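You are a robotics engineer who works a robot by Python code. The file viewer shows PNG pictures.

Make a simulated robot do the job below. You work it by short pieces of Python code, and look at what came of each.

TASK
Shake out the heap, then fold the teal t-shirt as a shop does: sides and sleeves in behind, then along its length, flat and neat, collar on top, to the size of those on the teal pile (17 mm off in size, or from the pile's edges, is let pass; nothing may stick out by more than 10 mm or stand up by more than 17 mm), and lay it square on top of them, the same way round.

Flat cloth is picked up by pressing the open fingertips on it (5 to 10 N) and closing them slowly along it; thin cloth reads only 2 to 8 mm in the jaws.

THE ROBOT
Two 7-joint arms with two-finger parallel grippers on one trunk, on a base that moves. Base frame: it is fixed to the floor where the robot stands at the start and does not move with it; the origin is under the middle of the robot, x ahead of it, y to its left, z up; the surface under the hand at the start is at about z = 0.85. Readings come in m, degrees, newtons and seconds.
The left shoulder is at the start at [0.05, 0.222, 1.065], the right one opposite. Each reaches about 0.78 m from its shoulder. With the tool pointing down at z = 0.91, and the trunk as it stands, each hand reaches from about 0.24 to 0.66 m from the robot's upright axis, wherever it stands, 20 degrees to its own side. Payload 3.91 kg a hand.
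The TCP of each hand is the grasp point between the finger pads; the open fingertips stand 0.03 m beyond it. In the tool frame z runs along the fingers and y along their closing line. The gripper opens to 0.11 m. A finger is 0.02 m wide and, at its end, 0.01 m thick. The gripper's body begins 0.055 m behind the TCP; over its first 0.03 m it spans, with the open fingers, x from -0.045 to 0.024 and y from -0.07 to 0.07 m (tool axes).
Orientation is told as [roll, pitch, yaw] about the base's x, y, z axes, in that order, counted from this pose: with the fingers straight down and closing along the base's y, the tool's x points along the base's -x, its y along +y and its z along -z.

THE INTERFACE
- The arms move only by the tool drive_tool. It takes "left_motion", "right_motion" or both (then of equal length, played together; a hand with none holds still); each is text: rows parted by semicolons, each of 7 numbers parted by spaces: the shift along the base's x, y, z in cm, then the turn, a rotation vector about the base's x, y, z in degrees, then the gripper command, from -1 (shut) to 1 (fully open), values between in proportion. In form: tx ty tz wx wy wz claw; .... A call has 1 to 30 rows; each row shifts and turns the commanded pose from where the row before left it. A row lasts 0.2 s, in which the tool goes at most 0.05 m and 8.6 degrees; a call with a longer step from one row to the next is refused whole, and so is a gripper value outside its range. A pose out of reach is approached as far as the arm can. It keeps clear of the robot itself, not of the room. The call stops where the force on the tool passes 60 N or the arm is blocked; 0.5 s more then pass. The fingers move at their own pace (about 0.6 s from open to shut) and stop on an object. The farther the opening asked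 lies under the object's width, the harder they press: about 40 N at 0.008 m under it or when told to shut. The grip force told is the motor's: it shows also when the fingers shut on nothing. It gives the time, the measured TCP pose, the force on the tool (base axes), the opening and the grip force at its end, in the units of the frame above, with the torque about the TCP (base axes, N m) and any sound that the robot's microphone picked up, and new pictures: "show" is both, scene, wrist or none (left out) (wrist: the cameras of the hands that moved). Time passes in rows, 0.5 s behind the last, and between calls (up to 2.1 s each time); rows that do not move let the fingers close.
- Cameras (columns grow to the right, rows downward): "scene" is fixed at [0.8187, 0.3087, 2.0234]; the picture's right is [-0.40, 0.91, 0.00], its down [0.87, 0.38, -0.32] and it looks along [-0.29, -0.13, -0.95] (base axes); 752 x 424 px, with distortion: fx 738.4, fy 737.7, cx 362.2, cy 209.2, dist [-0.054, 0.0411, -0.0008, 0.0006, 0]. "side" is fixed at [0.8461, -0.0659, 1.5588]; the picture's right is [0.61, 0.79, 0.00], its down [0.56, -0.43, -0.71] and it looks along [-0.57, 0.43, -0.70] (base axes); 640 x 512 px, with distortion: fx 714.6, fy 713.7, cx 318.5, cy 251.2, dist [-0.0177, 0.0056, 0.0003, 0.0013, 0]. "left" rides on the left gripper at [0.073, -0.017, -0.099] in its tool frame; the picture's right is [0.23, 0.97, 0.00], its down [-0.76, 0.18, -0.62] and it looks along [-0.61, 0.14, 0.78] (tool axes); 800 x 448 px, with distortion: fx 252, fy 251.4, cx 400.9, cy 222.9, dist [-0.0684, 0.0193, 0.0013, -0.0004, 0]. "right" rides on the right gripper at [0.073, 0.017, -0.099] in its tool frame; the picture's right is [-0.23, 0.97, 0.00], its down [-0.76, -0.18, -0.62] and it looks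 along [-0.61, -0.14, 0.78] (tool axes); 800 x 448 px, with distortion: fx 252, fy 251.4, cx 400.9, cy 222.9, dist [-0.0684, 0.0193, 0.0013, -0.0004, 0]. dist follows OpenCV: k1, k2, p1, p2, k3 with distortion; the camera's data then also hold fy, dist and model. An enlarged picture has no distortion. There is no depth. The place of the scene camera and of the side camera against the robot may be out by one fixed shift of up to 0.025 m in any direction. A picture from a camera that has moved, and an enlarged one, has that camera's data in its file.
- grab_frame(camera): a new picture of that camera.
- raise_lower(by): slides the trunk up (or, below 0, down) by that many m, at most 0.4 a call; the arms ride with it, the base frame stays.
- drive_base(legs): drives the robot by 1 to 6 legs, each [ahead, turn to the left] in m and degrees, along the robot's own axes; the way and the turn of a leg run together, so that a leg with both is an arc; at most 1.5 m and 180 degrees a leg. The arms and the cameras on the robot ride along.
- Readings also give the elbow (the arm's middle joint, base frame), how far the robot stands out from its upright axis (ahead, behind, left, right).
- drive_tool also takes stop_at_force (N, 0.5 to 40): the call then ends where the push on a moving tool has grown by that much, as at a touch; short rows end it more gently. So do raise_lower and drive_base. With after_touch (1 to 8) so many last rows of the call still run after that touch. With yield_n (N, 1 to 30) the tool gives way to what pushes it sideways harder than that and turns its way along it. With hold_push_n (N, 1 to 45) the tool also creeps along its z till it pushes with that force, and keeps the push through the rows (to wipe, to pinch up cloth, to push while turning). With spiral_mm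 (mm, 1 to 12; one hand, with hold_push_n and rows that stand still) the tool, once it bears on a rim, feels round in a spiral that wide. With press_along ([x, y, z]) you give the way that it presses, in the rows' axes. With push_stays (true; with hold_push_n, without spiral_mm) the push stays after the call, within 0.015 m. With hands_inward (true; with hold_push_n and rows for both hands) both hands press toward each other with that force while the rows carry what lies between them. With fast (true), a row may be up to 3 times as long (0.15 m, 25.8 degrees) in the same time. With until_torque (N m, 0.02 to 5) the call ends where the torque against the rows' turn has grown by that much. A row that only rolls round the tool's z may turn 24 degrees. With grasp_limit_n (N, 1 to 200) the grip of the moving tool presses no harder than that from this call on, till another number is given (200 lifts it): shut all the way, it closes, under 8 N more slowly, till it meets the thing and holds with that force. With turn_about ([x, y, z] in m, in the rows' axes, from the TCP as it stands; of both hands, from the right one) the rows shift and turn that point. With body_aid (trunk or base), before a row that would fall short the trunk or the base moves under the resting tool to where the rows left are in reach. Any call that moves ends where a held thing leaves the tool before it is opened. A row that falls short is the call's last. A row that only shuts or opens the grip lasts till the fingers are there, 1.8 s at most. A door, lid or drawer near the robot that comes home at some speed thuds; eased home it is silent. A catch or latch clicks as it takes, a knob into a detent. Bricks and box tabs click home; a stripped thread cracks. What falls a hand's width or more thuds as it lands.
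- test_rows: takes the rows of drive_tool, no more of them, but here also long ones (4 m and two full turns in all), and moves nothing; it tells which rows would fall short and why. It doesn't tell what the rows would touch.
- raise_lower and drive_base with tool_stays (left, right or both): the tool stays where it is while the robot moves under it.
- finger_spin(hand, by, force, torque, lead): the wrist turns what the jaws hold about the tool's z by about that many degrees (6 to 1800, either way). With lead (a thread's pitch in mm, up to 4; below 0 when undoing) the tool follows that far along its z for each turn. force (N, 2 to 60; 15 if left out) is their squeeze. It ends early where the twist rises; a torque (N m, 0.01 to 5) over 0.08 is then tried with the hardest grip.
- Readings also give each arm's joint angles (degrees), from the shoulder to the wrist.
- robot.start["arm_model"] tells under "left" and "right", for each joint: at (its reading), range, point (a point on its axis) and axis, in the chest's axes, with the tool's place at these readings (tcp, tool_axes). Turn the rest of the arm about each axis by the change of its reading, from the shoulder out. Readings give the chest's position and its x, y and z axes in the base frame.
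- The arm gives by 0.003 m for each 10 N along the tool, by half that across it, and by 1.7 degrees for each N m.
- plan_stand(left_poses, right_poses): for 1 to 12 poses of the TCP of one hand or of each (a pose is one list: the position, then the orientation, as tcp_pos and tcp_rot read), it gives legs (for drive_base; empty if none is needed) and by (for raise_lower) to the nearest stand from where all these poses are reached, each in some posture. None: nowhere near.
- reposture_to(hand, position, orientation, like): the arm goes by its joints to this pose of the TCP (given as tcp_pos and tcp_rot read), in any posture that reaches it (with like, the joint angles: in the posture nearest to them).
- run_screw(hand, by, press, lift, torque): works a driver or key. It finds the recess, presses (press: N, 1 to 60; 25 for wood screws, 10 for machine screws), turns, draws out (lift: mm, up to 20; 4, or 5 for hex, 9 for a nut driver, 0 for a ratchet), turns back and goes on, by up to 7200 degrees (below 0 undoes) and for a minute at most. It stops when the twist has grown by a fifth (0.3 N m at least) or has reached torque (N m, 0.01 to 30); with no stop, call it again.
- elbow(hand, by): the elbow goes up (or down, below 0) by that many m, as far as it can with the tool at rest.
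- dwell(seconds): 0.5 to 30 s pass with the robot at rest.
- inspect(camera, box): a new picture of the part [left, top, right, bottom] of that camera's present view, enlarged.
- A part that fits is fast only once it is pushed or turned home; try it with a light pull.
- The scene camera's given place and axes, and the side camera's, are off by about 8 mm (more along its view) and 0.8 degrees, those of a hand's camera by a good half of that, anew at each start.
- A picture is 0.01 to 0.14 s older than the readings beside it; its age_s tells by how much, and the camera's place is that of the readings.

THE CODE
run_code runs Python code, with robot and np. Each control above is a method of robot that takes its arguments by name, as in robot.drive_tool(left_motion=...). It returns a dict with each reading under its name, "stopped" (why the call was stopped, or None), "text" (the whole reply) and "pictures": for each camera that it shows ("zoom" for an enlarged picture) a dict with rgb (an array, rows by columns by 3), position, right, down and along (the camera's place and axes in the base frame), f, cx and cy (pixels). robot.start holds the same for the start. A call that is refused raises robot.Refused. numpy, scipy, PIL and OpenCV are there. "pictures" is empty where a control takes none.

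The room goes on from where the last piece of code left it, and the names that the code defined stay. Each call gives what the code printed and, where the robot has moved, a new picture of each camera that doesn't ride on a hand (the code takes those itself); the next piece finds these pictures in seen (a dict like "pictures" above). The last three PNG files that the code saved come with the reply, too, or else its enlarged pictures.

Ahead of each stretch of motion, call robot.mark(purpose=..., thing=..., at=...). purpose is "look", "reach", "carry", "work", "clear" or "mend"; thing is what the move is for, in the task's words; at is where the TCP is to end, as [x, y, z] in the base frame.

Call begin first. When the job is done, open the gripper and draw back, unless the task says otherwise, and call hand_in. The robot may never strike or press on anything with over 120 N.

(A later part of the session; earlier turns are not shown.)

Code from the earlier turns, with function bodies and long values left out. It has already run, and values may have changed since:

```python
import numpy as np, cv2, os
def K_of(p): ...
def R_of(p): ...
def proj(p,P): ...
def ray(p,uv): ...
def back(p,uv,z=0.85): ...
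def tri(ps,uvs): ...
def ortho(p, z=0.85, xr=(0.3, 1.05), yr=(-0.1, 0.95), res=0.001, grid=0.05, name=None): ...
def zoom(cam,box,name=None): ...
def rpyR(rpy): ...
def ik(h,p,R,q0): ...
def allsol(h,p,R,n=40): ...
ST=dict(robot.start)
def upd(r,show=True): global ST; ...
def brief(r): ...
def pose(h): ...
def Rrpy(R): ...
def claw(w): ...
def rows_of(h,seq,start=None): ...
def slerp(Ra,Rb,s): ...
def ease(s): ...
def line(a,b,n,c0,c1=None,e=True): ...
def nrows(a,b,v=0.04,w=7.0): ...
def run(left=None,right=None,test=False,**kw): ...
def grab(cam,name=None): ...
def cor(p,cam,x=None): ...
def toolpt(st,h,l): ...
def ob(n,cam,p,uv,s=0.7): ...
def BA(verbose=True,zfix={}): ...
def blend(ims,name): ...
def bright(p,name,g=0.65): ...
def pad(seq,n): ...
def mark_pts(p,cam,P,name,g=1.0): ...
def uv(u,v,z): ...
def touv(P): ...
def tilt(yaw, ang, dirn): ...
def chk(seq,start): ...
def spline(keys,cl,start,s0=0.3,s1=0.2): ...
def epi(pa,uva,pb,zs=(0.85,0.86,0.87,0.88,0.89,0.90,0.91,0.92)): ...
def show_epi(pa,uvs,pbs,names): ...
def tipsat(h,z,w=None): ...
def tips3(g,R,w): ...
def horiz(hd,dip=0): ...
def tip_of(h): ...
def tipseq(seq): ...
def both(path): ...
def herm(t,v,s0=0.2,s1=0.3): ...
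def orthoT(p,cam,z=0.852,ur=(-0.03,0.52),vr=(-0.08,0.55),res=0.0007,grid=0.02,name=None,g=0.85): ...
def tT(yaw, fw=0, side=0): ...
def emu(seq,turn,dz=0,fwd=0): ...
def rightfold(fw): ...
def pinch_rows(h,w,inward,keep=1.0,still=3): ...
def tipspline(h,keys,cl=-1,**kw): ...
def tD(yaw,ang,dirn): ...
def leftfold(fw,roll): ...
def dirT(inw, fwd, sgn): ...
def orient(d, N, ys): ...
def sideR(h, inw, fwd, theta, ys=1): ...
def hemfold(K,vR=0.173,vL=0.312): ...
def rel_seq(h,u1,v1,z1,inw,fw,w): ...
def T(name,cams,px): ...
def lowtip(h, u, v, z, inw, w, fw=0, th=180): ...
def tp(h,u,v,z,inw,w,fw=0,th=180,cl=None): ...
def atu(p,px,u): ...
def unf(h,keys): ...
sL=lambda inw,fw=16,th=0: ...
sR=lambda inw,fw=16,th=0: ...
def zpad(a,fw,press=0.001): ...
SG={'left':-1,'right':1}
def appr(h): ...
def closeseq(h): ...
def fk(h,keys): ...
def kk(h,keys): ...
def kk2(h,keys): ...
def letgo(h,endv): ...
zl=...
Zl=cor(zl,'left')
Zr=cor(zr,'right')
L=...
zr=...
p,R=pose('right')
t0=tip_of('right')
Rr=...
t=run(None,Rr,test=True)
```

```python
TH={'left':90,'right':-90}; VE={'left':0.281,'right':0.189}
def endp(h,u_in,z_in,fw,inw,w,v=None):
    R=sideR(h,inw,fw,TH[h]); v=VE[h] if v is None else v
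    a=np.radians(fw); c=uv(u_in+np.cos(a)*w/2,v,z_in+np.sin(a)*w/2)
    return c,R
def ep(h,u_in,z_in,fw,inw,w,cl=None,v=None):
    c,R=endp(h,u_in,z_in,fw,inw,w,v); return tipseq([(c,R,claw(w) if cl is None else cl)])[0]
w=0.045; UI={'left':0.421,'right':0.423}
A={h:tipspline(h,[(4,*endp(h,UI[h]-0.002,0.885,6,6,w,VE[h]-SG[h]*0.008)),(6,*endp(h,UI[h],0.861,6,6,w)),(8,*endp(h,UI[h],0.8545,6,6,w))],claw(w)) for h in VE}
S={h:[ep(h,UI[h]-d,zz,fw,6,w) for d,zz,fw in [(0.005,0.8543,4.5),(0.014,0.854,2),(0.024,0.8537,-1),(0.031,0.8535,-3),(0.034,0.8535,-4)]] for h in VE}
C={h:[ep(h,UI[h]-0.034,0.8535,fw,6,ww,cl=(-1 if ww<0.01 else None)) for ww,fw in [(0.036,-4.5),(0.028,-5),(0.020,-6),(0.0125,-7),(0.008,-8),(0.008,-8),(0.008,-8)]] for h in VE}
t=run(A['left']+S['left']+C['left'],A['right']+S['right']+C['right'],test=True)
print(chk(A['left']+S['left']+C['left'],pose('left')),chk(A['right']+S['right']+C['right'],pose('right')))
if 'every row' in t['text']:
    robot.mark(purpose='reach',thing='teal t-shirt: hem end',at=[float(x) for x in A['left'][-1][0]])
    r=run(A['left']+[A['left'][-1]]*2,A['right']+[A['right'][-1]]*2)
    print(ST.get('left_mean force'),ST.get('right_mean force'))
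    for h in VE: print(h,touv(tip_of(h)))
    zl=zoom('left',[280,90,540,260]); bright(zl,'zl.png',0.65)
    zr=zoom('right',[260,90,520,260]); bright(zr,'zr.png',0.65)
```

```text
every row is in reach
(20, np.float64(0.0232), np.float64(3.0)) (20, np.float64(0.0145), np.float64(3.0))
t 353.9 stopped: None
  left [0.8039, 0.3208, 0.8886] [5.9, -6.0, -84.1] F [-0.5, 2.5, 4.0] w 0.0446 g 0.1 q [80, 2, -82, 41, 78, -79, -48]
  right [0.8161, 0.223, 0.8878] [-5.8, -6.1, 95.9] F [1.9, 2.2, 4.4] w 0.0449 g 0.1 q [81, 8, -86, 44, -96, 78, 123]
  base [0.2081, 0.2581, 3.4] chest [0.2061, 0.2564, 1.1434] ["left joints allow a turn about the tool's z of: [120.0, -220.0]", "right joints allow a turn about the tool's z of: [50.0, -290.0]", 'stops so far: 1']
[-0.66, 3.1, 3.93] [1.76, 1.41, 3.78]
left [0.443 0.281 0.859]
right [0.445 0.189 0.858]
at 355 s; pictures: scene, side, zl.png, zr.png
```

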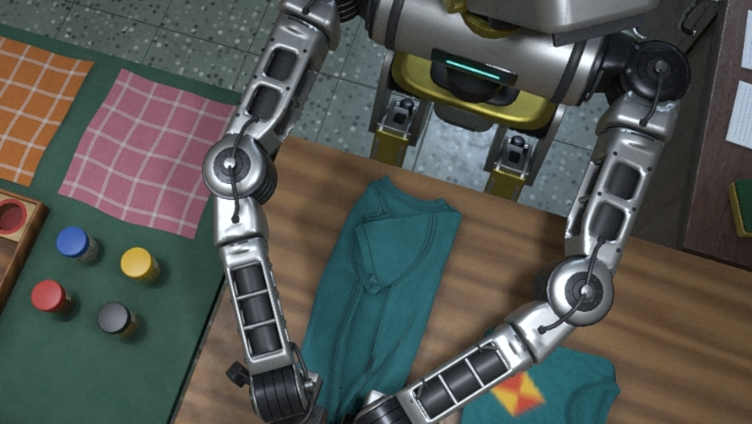

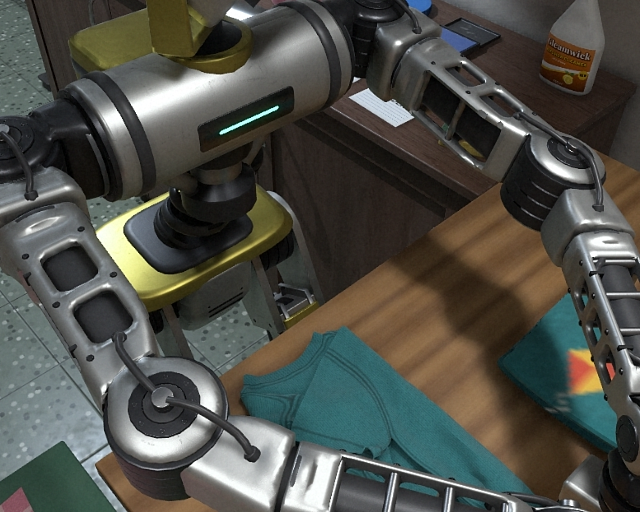

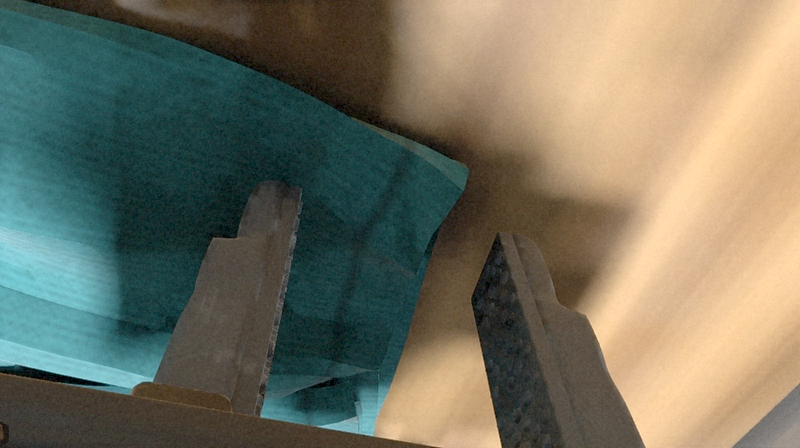

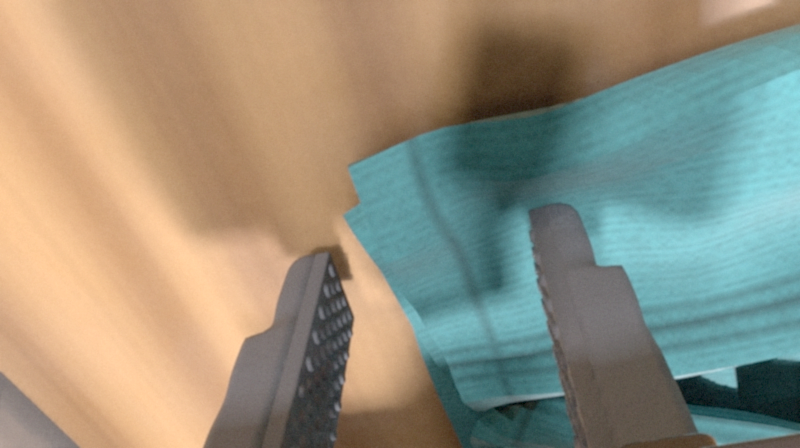

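```python
t=run(S['left'],S['right'],test=True)
if 'every row' in t['text']:
    r=run(S['left']+[S['left'][-1]]*2,S['right']+[S['right'][-1]]*2)
    print(ST.get('left_mean force'),ST.get('right_mean force'))
    for h in VE: print(h,touv(tip_of(h)))
    zl=zoom('left',[230,60,540,260]); bright(zl,'zl.png',0.65)
    zr=zoom('right',[260,60,570,260]); bright(zr,'zr.png',0.65)
```

```text
every row is in reach
t 356.7 stopped: None
  left [0.7764, 0.3174, 0.8835] [-4.1, -6.1, -84.1] F [0.5, 3.6, 6.5] w 0.0445 g 0.1 q [79, 0, -80, 37, 82, -87, -52]
  right [0.7881, 0.2201, 0.8828] [3.9, -5.8, 95.8] F [1.0, -1.6, 3.8] w 0.0449 g 0.1 q [81, 6, -85, 41, -92, 86, 121]
  base [0.2081, 0.2581, 3.4] chest [0.206, 0.2562, 1.1434] ["left joints allow a turn about the tool's z of: [120.0, -220.0]", "right joints allow a turn about the tool's z of: [50.0, -290.0]", 'stops so far: 1']
[0.14, 2.59, 6.17] [1.55, -0.25, 4.33]
left [0.41  0.281 0.854]
right [0.412 0.189 0.853]
at 357 s; pictures: scene, side, zl.png, zr.png
```

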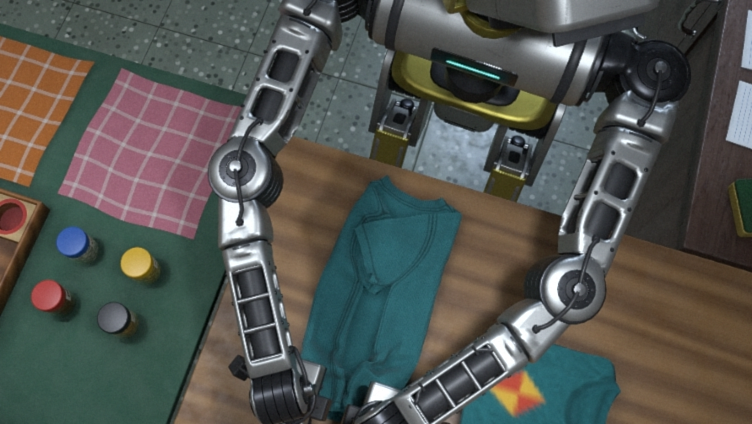

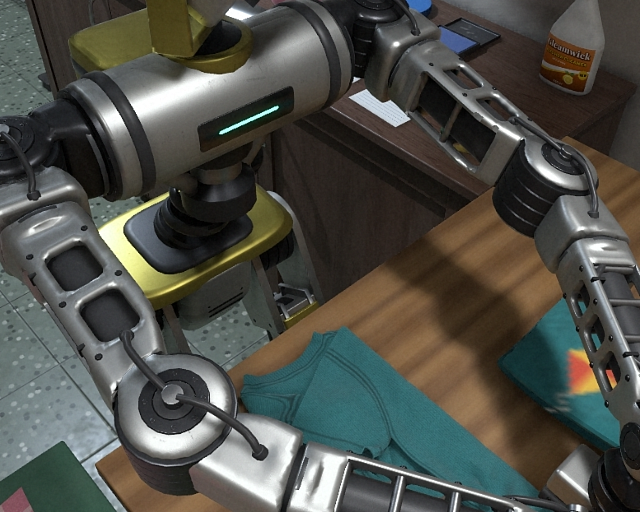

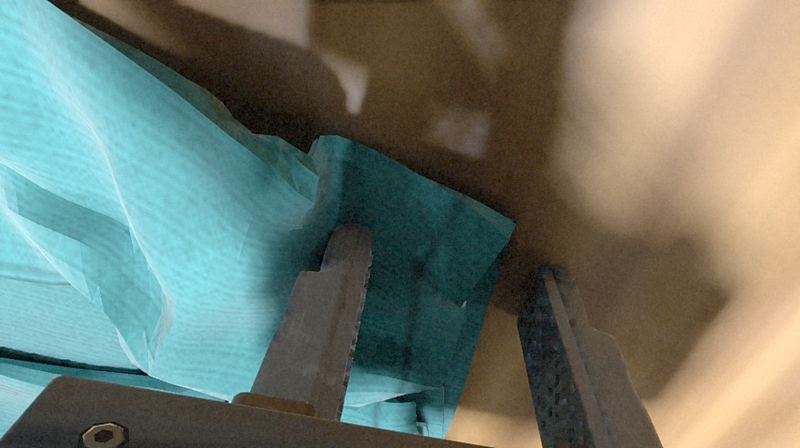

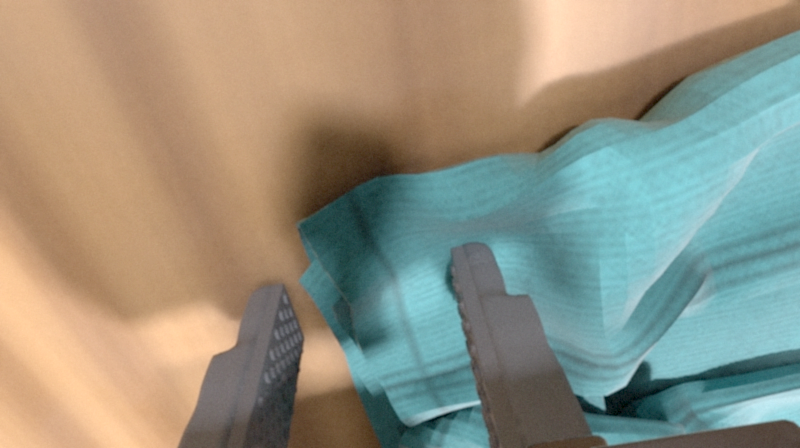

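```python
C={h:[ep(h,UI[h]-0.034,0.853,fw,6,ww,cl=(-1 if ww<0.01 else None)) for ww,fw in [(0.038,-4.6),(0.031,-5.4),(0.024,-6.4),(0.018,-7.4),(0.0125,-8.4),(0.008,-9),(0.008,-9),(0.008,-9),(0.008,-9)]] for h in VE}
t=run(C['left'],C['right'],test=True)
if 'every row' in t['text']:
    r=run(C['left'],C['right'])
    for h in VE: print(h,touv(tip_of(h)))
    zl=zoom('left',[260,70,540,260]); bright(zl,'zl.png',0.6)
    zr=zoom('right',[260,70,540,260]); bright(zr,'zr.png',0.6)
```

```text
every row is in reach
t 358.6 stopped: None
  left [0.7609, 0.3154, 0.8842] [-8.5, -5.8, -83.8] F [3.4, 2.4, 10.6] w 0.0049 g 9.2 q [79, 0, -81, 37, 86, -90, -51]
  right [0.7721, 0.2193, 0.8835] [8.6, -6.2, 96.1] F [3.0, 1.1, 9.5] w 0.0049 g 7.0 q [80, 6, -85, 40, -90, 90, 121]
  base [0.2081, 0.2581, 3.4] chest [0.2057, 0.2563, 1.1434] ["left joints allow a turn about the tool's z of: [120.0, -220.0]", "right joints allow a turn about the tool's z of: [50.0, -290.0]", 'stops so far: 1']
left [0.392 0.28  0.855]
right [0.393 0.19  0.854]
at 360 s; pictures: scene, side, zl.png, zr.png
```

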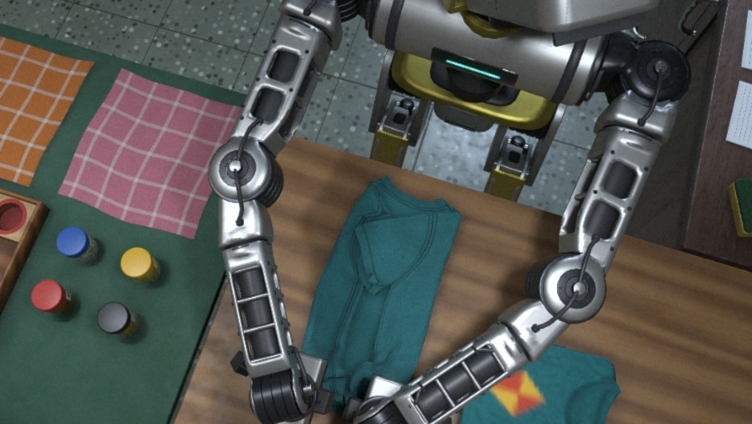

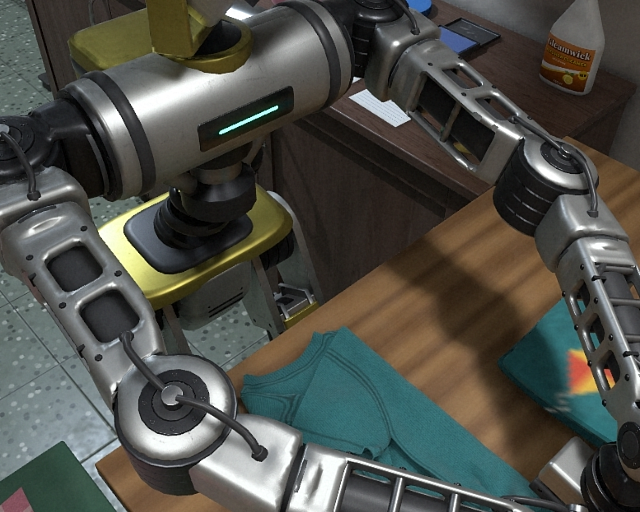

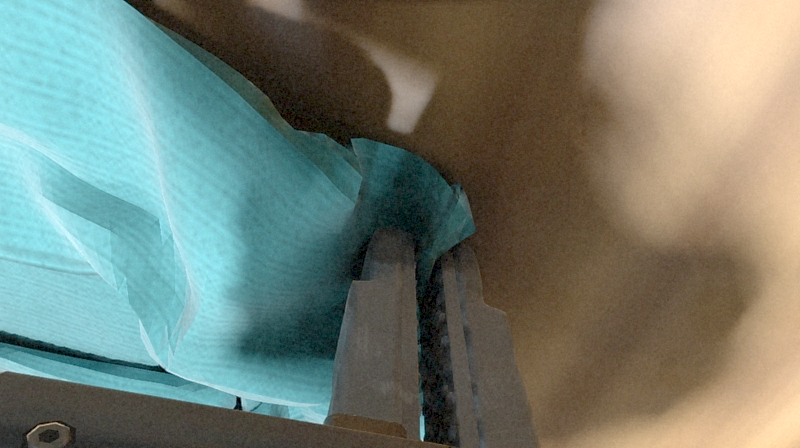

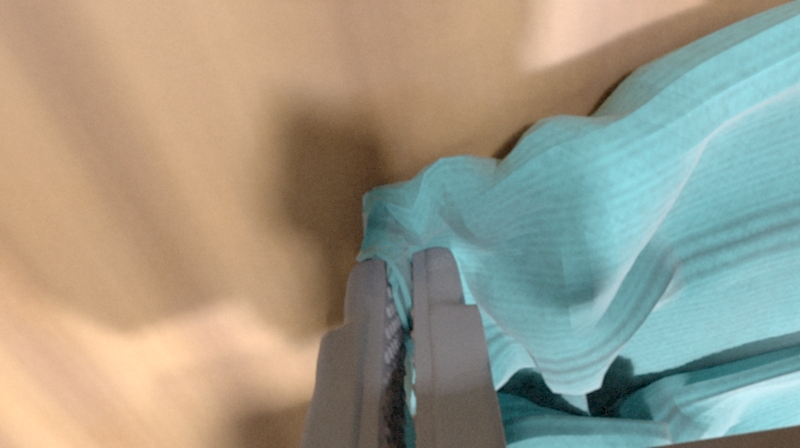

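```python
def ek(h,keys): return [(n,uv(u,VE[h]+dv,zz),sideR(h,inw,fw,TH[h])) for n,u,dv,zz,inw,fw in keys]
K=[(2,0.398,0,0.872,7,-7),(6,0.402,0.001,0.925,9,-3)]
L=tipspline('left',ek('left',K),-1); Rr=tipspline('right',ek('right',K),-1)
t=run(L,Rr,test=True); print(chk(L,pose('left')),chk(Rr,pose('right')))
if 'every row' in t['text']:
    robot.mark(purpose='work',thing='teal t-shirt: length fold, hem over to the collar end',at=[float(x) for x in L[-1][0]])
    r=run(L,Rr)
    zl=zoom('left',[200,50,540,260]); bright(zl,'zl.png',0.6)
    zr=zoom('right',[260,50,600,260]); bright(zr,'zr.png',0.6)
    zc=zoom('scene',[260,270,440,424]); bright(zc,'zc.png',0.65)
```

```text
every row is in reach
(6, np.float64(0.0168), np.float64(1.12)) (6, np.float64(0.0168), np.float64(1.12))
t 361.6 stopped: None
  left [0.7661, 0.3198, 0.9492] [-3.6, -9.1, -84.2] F [-0.6, 1.5, -1.1] w 0.004 g 6.1 q [84, 7, -77, 50, 86, -91, -45]
  right [0.7778, 0.2175, 0.9508] [3.4, -9.2, 96.3] F [-0.1, 1.1, -0.1] w 0.0048 g 6.5 q [86, 13, -82, 52, -88, 90, 126]
  base [0.2081, 0.2581, 3.4] chest [0.2067, 0.2563, 1.1434] ["left joints allow a turn about the tool's z of: [120.0, -210.0]", "right joints allow a turn about the tool's z of: [40.0, -290.0]", 'stops so far: 1']
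at 362 s; pictures: scene, side, zl.png, zr.png, zc.png
```

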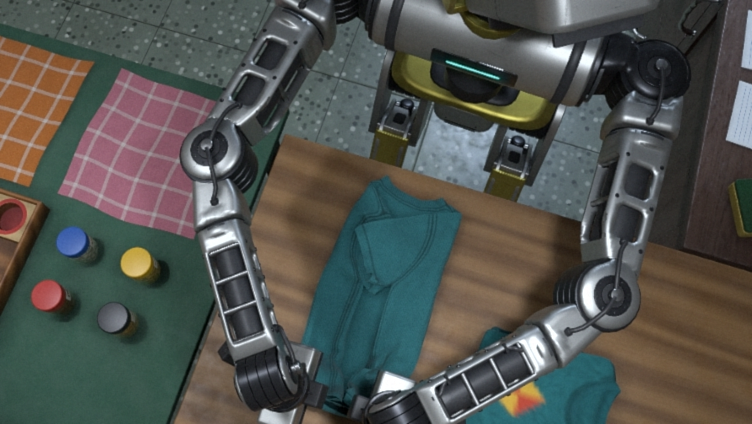

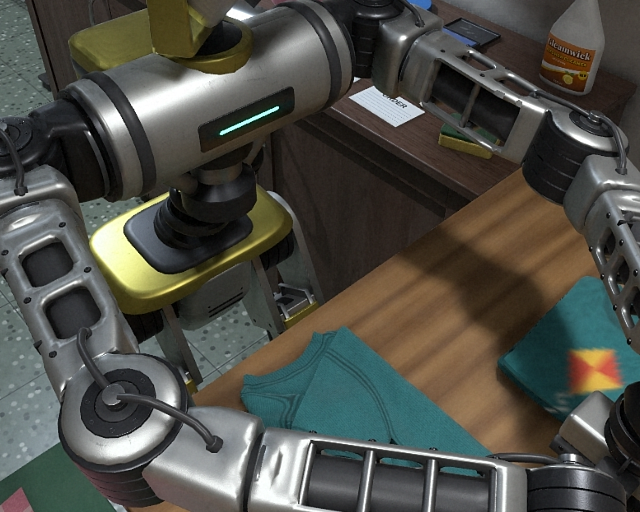

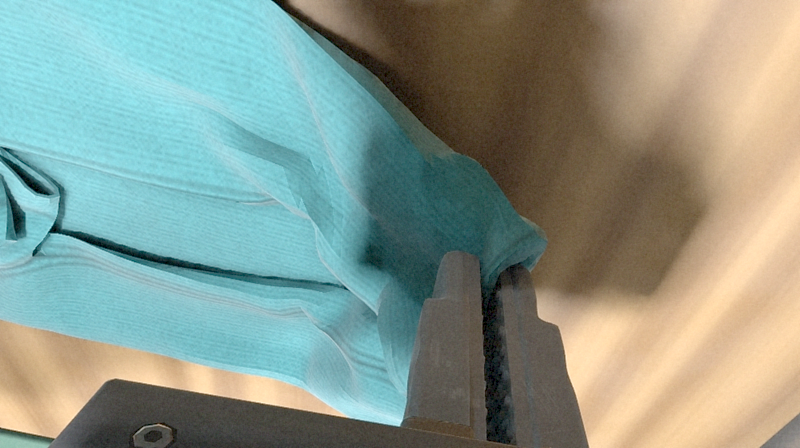

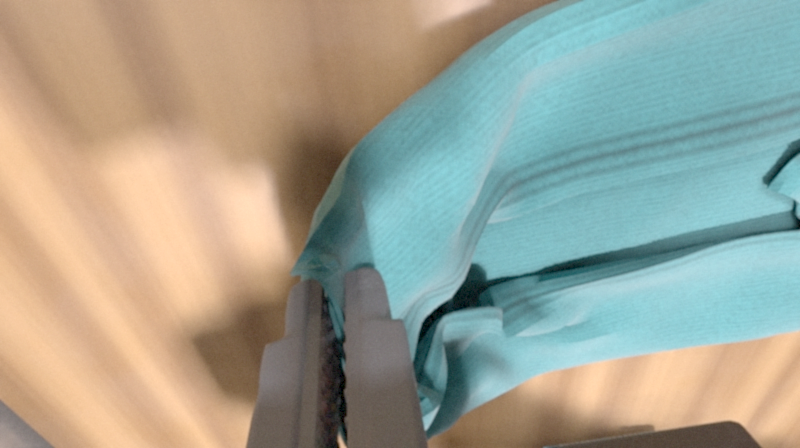

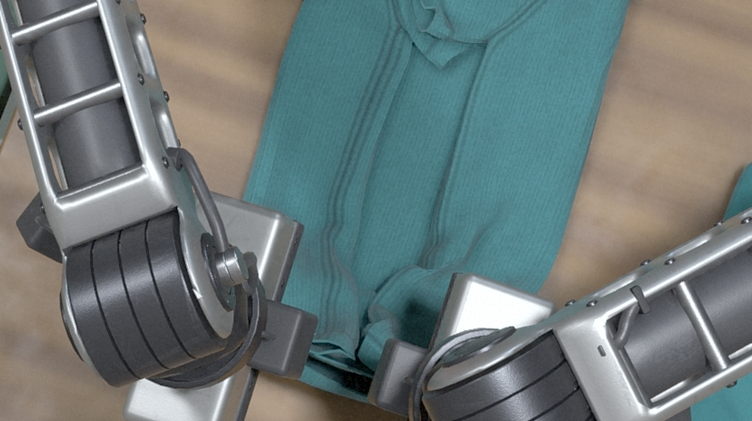

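```python
K1=[(3,0.380,0.001,0.965,10,0),(6,0.338,0.002,0.997,12,3)]
L=tipspline('left',ek('left',K1),-1); Rr=tipspline('right',ek('right',K1),-1)
t=run(L,Rr,test=True); print(chk(L,pose('left')),chk(Rr,pose('right')))
def fin(h,fwe):
    du=0.004 if h=='left' else -0.004
    return [(n,uv(u+du*s,VE[h]+0.008,zz),sideR(h,12,fw,TH[h])) for n,u,s,zz,fw in [(3,0.148,0.4,0.984,0.45*fwe),(6,0.108,0.8,0.945,0.8*fwe),(9,0.088,1,0.902,fwe),(11,0.083,1,0.882,fwe)]]
for back_ in (0.14,0.17):
  for fwe in (20,30):
    Lq=tipseq(spline(fin('left',fwe),-1,(uv(0.338-back_,VE['left']+0.008,0.997),sideR('left',12,3,90))))
    Rq=tipseq(spline(fin('right',fwe),-1,(uv(0.338-back_,VE['right']+0.008,0.997),sideR('right',12,3,-90))))
    print(back_,fwe); t=run(L+emu(Lq,0,0,-back_),Rr+emu(Rq,0,0,-back_),test=True)
```

```text
every row is in reach
(6, np.float64(0.0218), np.float64(1.25)) (6, np.float64(0.0217), np.float64(1.2))
0.14 20
every row is in reach
0.14 30
every row is in reach
0.17 20
every row is in reach
0.17 30
every row is in reach
at 362 s; pictures: scene, side
```

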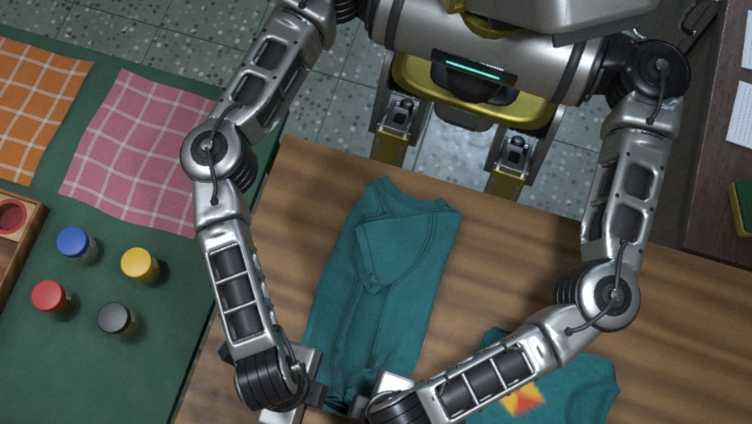

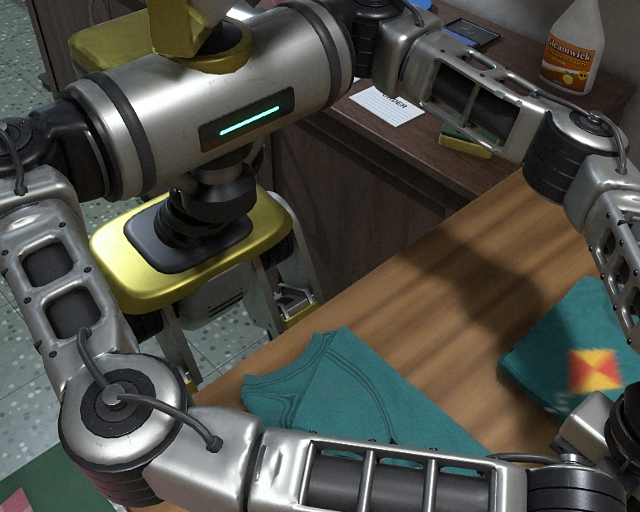

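```python
robot.mark(purpose='work',thing='teal t-shirt: length fold, hem over to the collar end',at=[float(x) for x in uv(0.07,0.243,0.91)])
r=run(L,Rr)
r=upd(robot.drive_base(legs=[[-0.14,0]]))
for h in VE: print(h,touv(tip_of(h)))
print(touv(np.array(ST['chest position'])))
zl=zoom('left',[230,0,630,260]); bright(zl,'zl.png',0.6)
zr=zoom('right',[200,0,600,260]); bright(zr,'zr.png',0.6)
```

```text
t 363.4 stopped: None
  left [0.6997, 0.315, 1.0258] [3.1, -11.9, -83.8] F [0.4, 0.3, -0.5] w 0.0039 g 5.9 q [88, 20, -74, 83, 88, -93, -24]
  right [0.7114, 0.2103, 1.0267] [-3.0, -12.1, 95.9] F [-0.2, 0.2, -0.5] w 0.0048 g 6.4 q [90, 27, -77, 84, -86, 91, 146]
  base [0.2081, 0.2581, 3.4] chest [0.2068, 0.2562, 1.1439] ["left joints allow a turn about the tool's z of: [140.0, -190.0]", "right joints allow a turn about the tool's z of: [20.0, -310.0]", 'stops so far: 1']
t 365.0 stopped: None
  left [0.5588, 0.3067, 1.0259] [3.2, -11.7, -83.9] F [-0.7, 0.9, -1.9] w 0.0039 g 5.4 q [88, 20, -74, 83, 88, -93, -24]
  right [0.5702, 0.2023, 1.0262] [-2.9, -12.1, 95.9] F [0.2, 1.7, 0.2] w 0.0048 g 6.1 q [90, 27, -77, 84, -86, 91, 145]
  base [0.0678, 0.247, 3.3] chest [0.0656, 0.2478, 1.144] ['stops so far: 1']
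left [0.196 0.29  0.997]
right [0.197 0.197 0.997]
[-0.302  0.289  1.144]
at 366 s; pictures: scene, side, zl.png, zr.png
```

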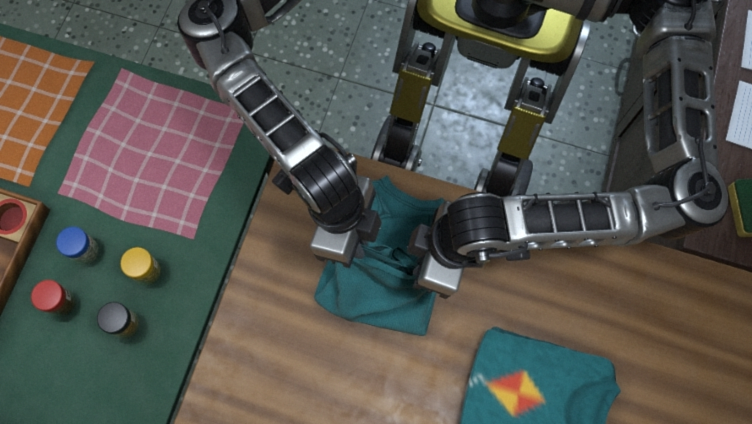

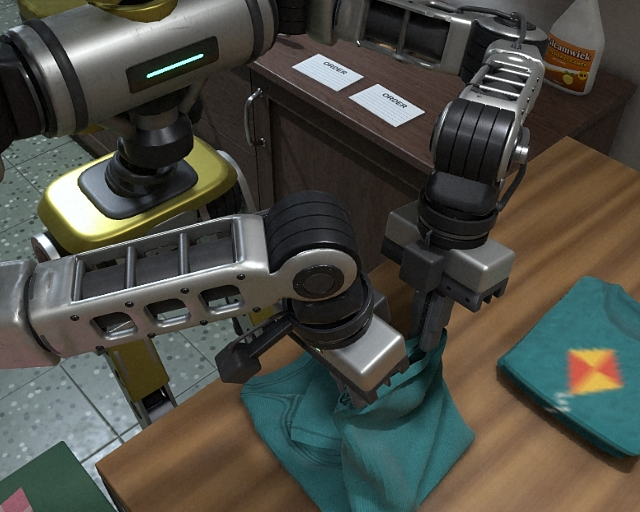

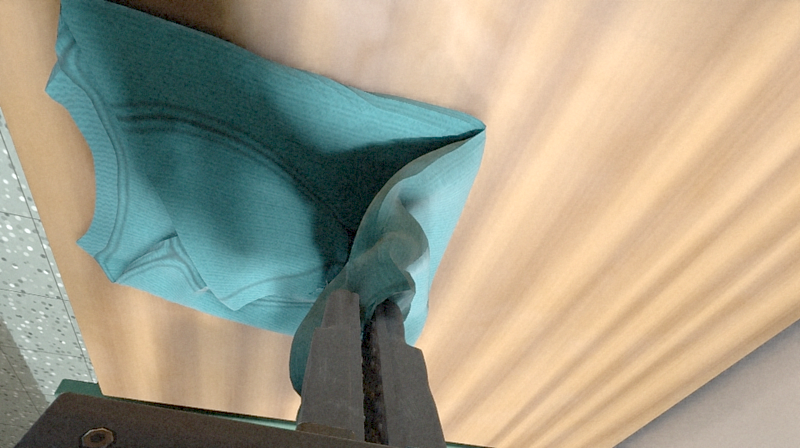

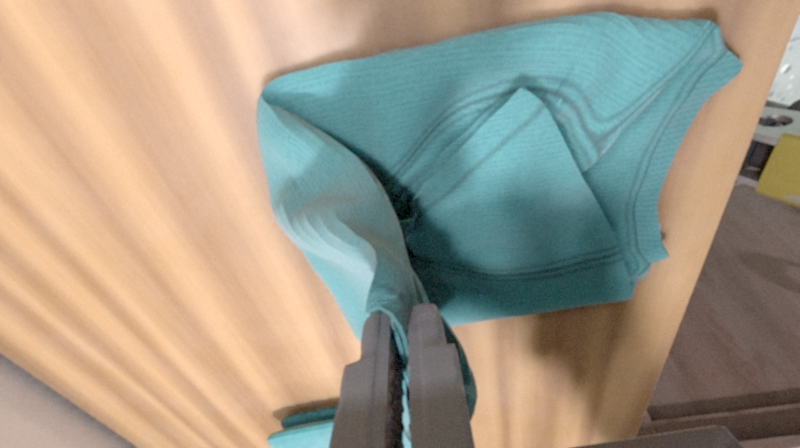

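```python
def fin(h,fwe):
    du=0.004 if h=='left' else -0.004
    return [(n,uv(u+du*s,VE[h]+0.008,zz),sideR(h,12,fw,TH[h])) for n,u,s,zz,fw in [(3,0.150,0.4,0.984,0.45*fwe),(6,0.110,0.8,0.946,0.8*fwe),(9,0.090,1,0.900,fwe)]]
L=tipspline('left',fin('left',30),-1); Rr=tipspline('right',fin('right',30),-1)
t=run(L,Rr,test=True); print(chk(L,pose('left')),chk(Rr,pose('right')))
if 'every row' in t['text']:
    r=run(L,Rr)
    for h in VE: print(h,touv(tip_of(h)))
    zl=zoom('left',[280,30,680,290]); bright(zl,'zl.png',0.6)
    zr=zoom('right',[130,30,530,290]); bright(zr,'zr.png',0.6)
    zc=zoom('scene',[300,160,490,330]); o=orthoT(zc,'scene',z=0.865,ur=(0.0,0.27),vr=(0.10,0.37),res=0.0004,name='o_c.png',g=0.7)
```

```text
every row is in reach
(9, np.float64(0.021), np.float64(3.5)) (9, np.float64(0.0218), np.float64(3.53))
t 368.1 stopped: None
  left [0.4433, 0.2933, 0.9251] [29.8, -12.0, -84.1] F [-0.9, 1.6, -0.8] w 0.0038 g 4.9 q [77, 27, -91, 128, 45, -88, 16]
  right [0.4463, 0.1899, 0.9253] [-29.9, -11.9, 96.1] F [1.3, -0.2, 1.6] w 0.0047 g 5.6 q [53, 39, -67, 135, -140, 92, 172]
  base [0.0673, 0.2469, 3.3] chest [0.0652, 0.2479, 1.1449] ["left joints allow a turn about the tool's z of: [250.0, -220.0]", "right joints allow a turn about the tool's z of: [30.0, -360.0]", 'stops so far: 1']
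left [0.093 0.289 0.9  ]
right [0.086 0.197 0.9  ]
at 368 s; pictures: scene, side, zl.png, zr.png, o_c.png
```

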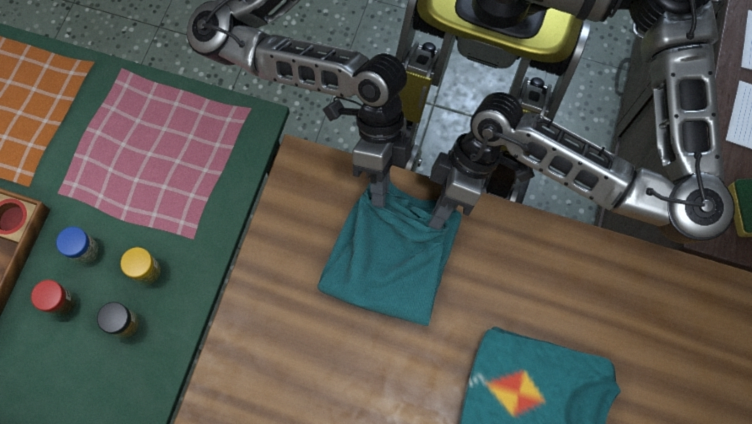

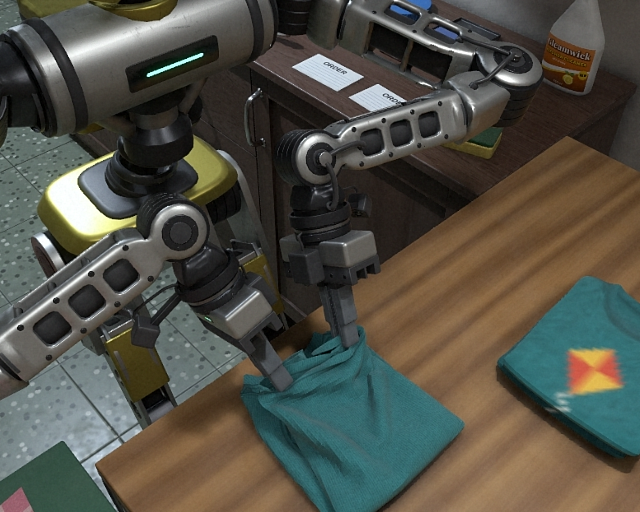

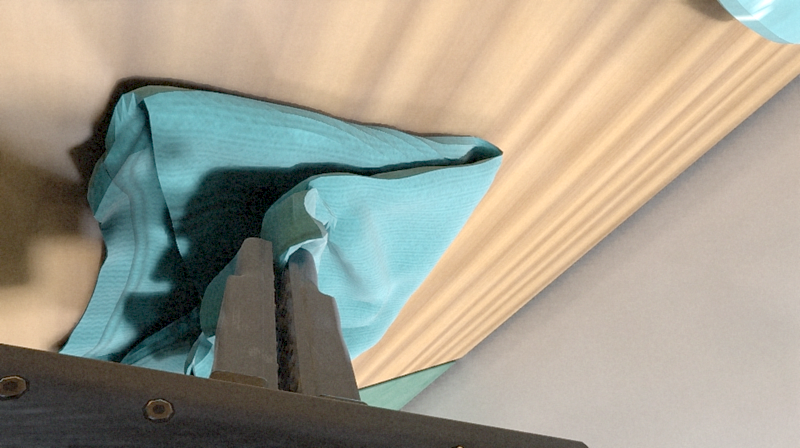

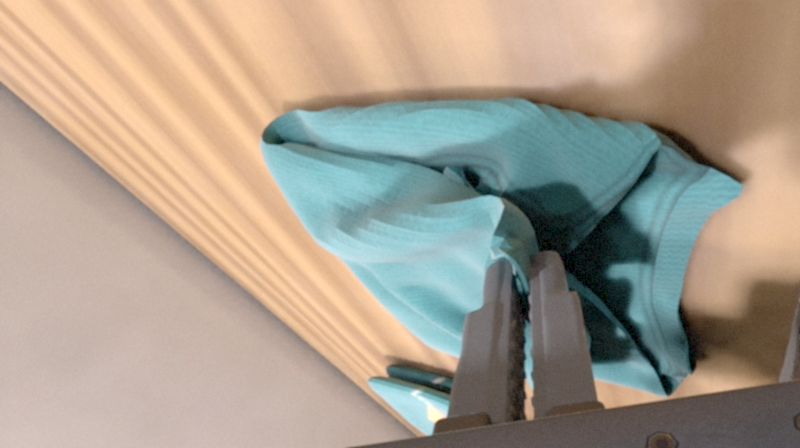

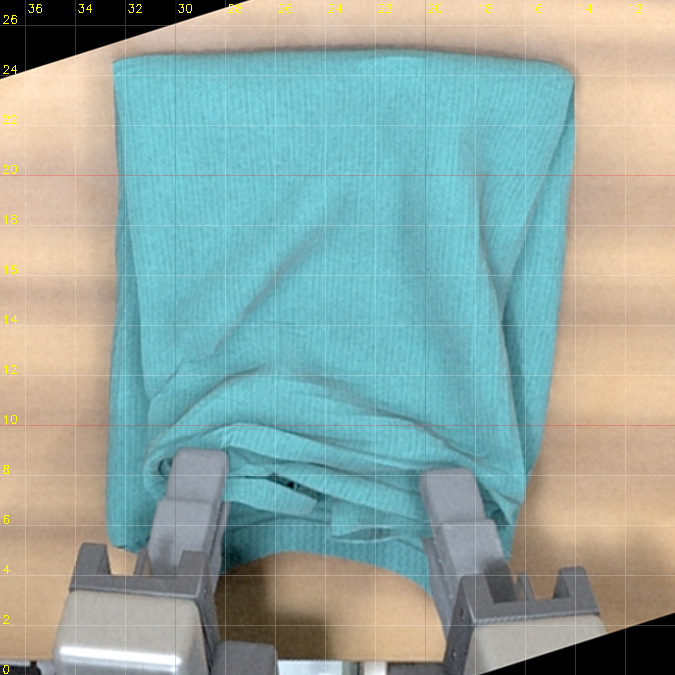

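```python
def setdown(h):
    du=0.003 if h=='left' else -0.003; v=VE[h]+0.008; R1=sideR(h,12,30,TH[h]); t1=uv(0.082+du,v,0.874); d=R1[:,2]
    back_=uv(-0.03,0,0.016)-uv(0,0,0)
    return tipspline(h,[(3,t1,R1),(4,t1,R1),(5,t1,R1),(8,t1+back_,R1),(11,uv(0.035,v-SG[h]*0.012,0.925),sideR(h,14,20,TH[h]))],([0,3,4,8,11],[-1,-1,claw(0.016),claw(0.020),claw(0.03)]))
L=setdown('left'); Rr=setdown('right')
t=run(L,Rr,test=True); print(chk(L,pose('left')),chk(Rr,pose('right')))
if 'every row' in t['text']:
    robot.mark(purpose='clear',thing='teal t-shirt: hem',at=[float(x) for x in L[-1][0]])
    r=run(L,Rr)
    zl=zoom('left',[330,60,680,290]); bright(zl,'zl.png',0.6)
    z=zoom('side',[205,290,465,498]); bright(z,'zs.png',0.75)
    zc=zoom('scene',[300,160,490,330]); o=orthoT(zc,'scene',z=0.868,ur=(0.0,0.27),vr=(0.10,0.37),res=0.0004,name='o_c.png',g=0.7)
```

```text
every row is in reach
(11, np.float64(0.0175), np.float64(3.4)) (11, np.float64(0.0168), np.float64(3.4))
t 371.6 stopped: None
  left [0.3892, 0.3008, 0.9519] [20.4, -13.9, -83.7] F [0.4, 1.7, 0.1] w 0.0299 g 0.1 q [78, 30, -84, 136, 59, -91, 18]
  right [0.4025, 0.1718, 0.952] [-19.9, -14.0, 95.8] F [-2.0, 1.2, -1.9] w 0.0298 g 0.0 q [49, 39, -53, 141, -124, 102, 171]
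  base [0.0673, 0.2469, 3.3] chest [0.0653, 0.2478, 1.1446] ["left joints allow a turn about the tool's z of: [240.0, -170.0]", "right joints allow a turn about the tool's z of: [10.0, -360.0]", 'stops so far: 1']
at 372 s; pictures: scene, side, zl.png, zs.png, o_c.png
```

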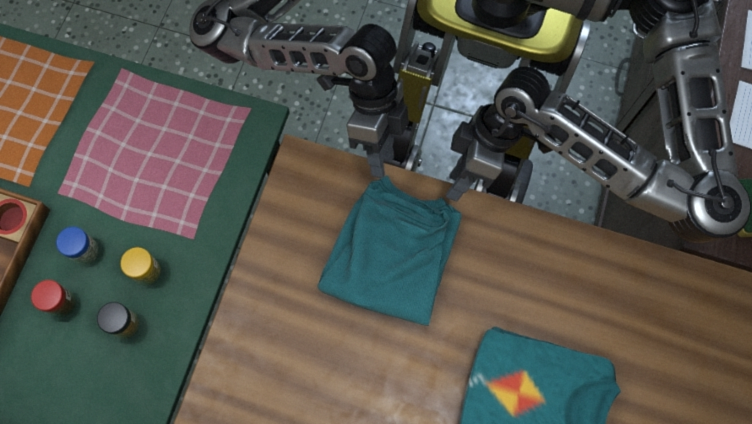

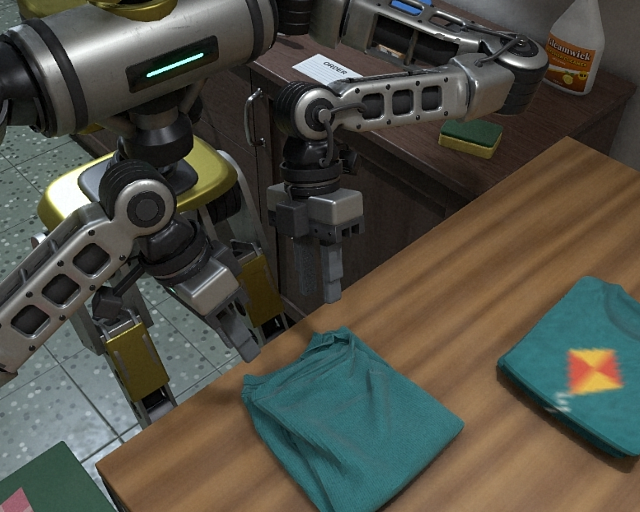

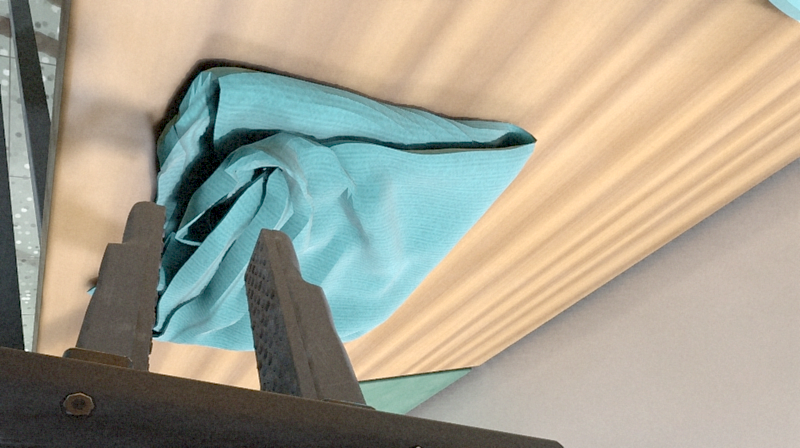

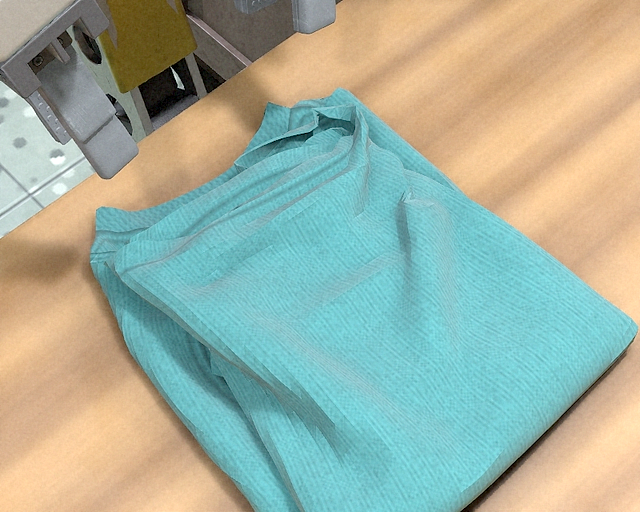

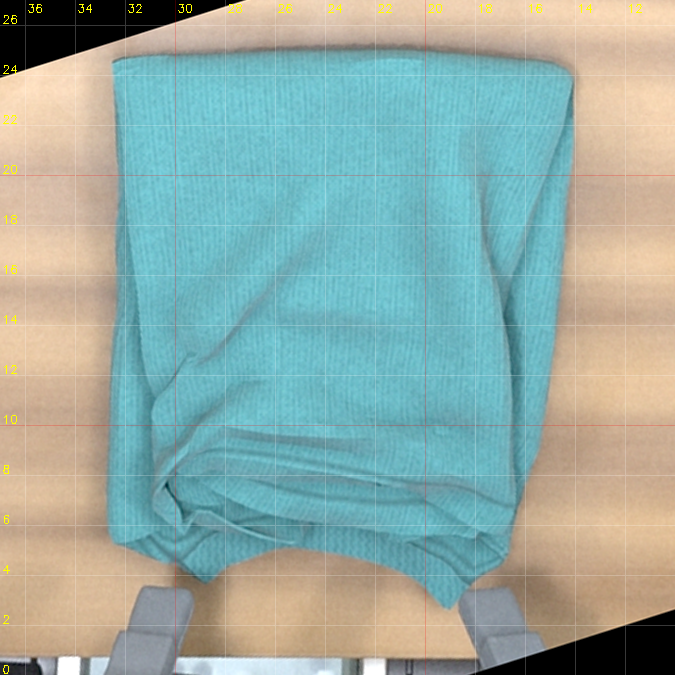

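```python
z=zoom('side',[260,310,390,414]); bright(z,'zs.png',0.7)
zl=zoom('left',[390,100,520,240]); bright(zl,'zl.png',0.6)
zc=zoom('scene',[360,170,470,250]); bright(zc,'zc.png',0.6)
zr=zoom('right',[270,80,430,260]); bright(zr,'zr_.png',0.6) if False else None
```

```text
at 372 s; pictures: zs.png, zl.png, zc.png
```

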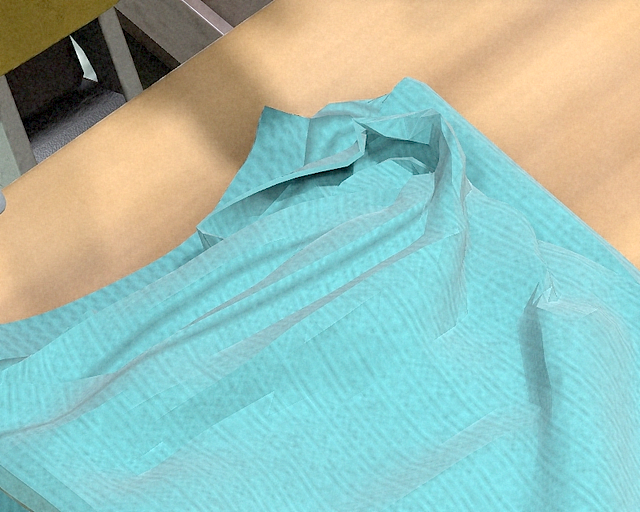

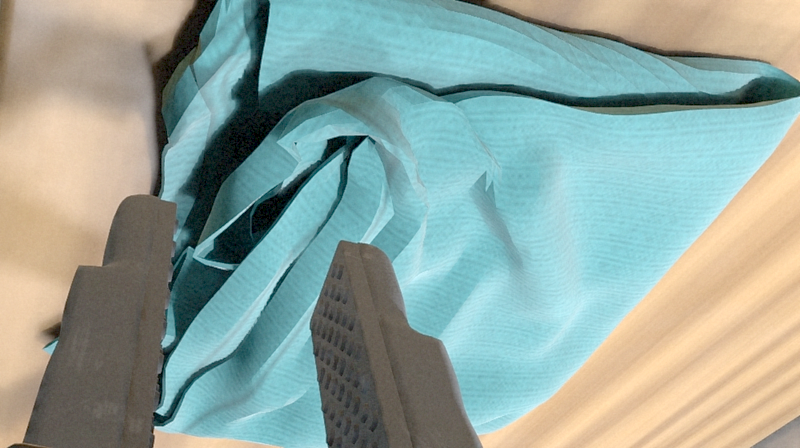

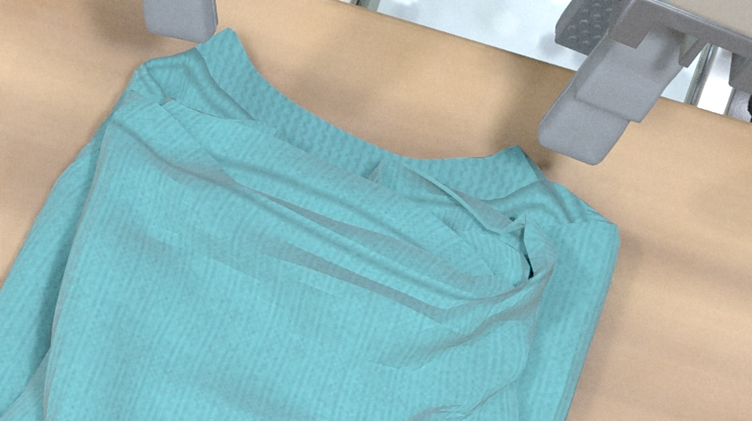

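```python
Zs=cor(z,'side'); Zl=cor(zl,'left'); Zc=cor(zc,'scene')
T('loop end',[Zs,Zl,Zc],[(440,114),(340,137),(540,232)])
T('flap corner',[Zs,Zl,Zc],[(358,122),(280,140),(520,215)])
T('flap seam',[Zs,Zl,Zc],[(198,226),(192,250),(400,164)])
T('pimple',[Zs,Zl,Zc],[(545,293),(487,182),(455,412)])
T('front edge',[Zs,Zl,Zc],[(428,230),(392,210),(500,290)])
T('shoulder L',[Zs,Zc],[(407,77),(617,226)])
T('neck L',[Zs,Zc],[(265,106),(518,146)])
```

```text
loop end [0.072 0.306 0.886] [0.006 0.001 0.005]
flap corner [0.061 0.297 0.877] [0.001 0.001 0.002]
flap seam [0.054 0.253 0.869] [0.002 0.001 0.002]
pimple [0.129 0.293 0.879] [0.001 0.001 0.   ]
front edge [0.094 0.29  0.885] [0.006 0.003 0.007]
shoulder L [0.051 0.325 0.864] [0.001 0.001]
neck L [0.037 0.288 0.87 ] [0.001 0.001]
at 372 s; pictures: none, as the robot has not moved
```

```python
w=0.054
L=tipspline('left',[(3,uv(0.074,0.299,0.908),sideR('left',10,6,90)),(6,uv(0.081,0.296,0.8745),sideR('left',8,0,90))],([0,3],[claw(0.03),claw(w)]))
t=run(L,None,test=True); print(chk(L,pose('left')))
if 'every row' in t['text']:
    robot.mark(purpose='mend',thing='teal t-shirt: turned-up hem corner',at=[float(x) for x in L[-1][0]])
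    r=run(L,None)
    zl=zoom('left',[280,90,540,260]); bright(zl,'zl.png',0.6)
    z=zoom('side',[260,280,420,408]); bright(z,'zs.png',0.7)
```

```text
every row is in reach
(6, np.float64(0.0198), np.float64(4.99))
t 373.2 stopped: None
  left [0.4457, 0.2986, 0.904] [-0.2, -8.3, -84.3] F [-1.6, 2.4, 1.8] w 0.0538 g 0.1 q [74, 26, -83, 108, 78, -86, -7]
  right [0.4023, 0.1719, 0.9521] [-19.9, -14.0, 95.8] F [-1.2, 1.6, -2.3] w 0.0298 g 0.1 q [49, 39, -53, 141, -124, 102, 171]
  base [0.0673, 0.2469, 3.3] chest [0.0653, 0.2478, 1.1446] ["left joints allow a turn about the tool's z of: [160.0, -190.0]", 'stops so far: 1']
at 373 s; pictures: scene, side, zl.png, zs.png
```

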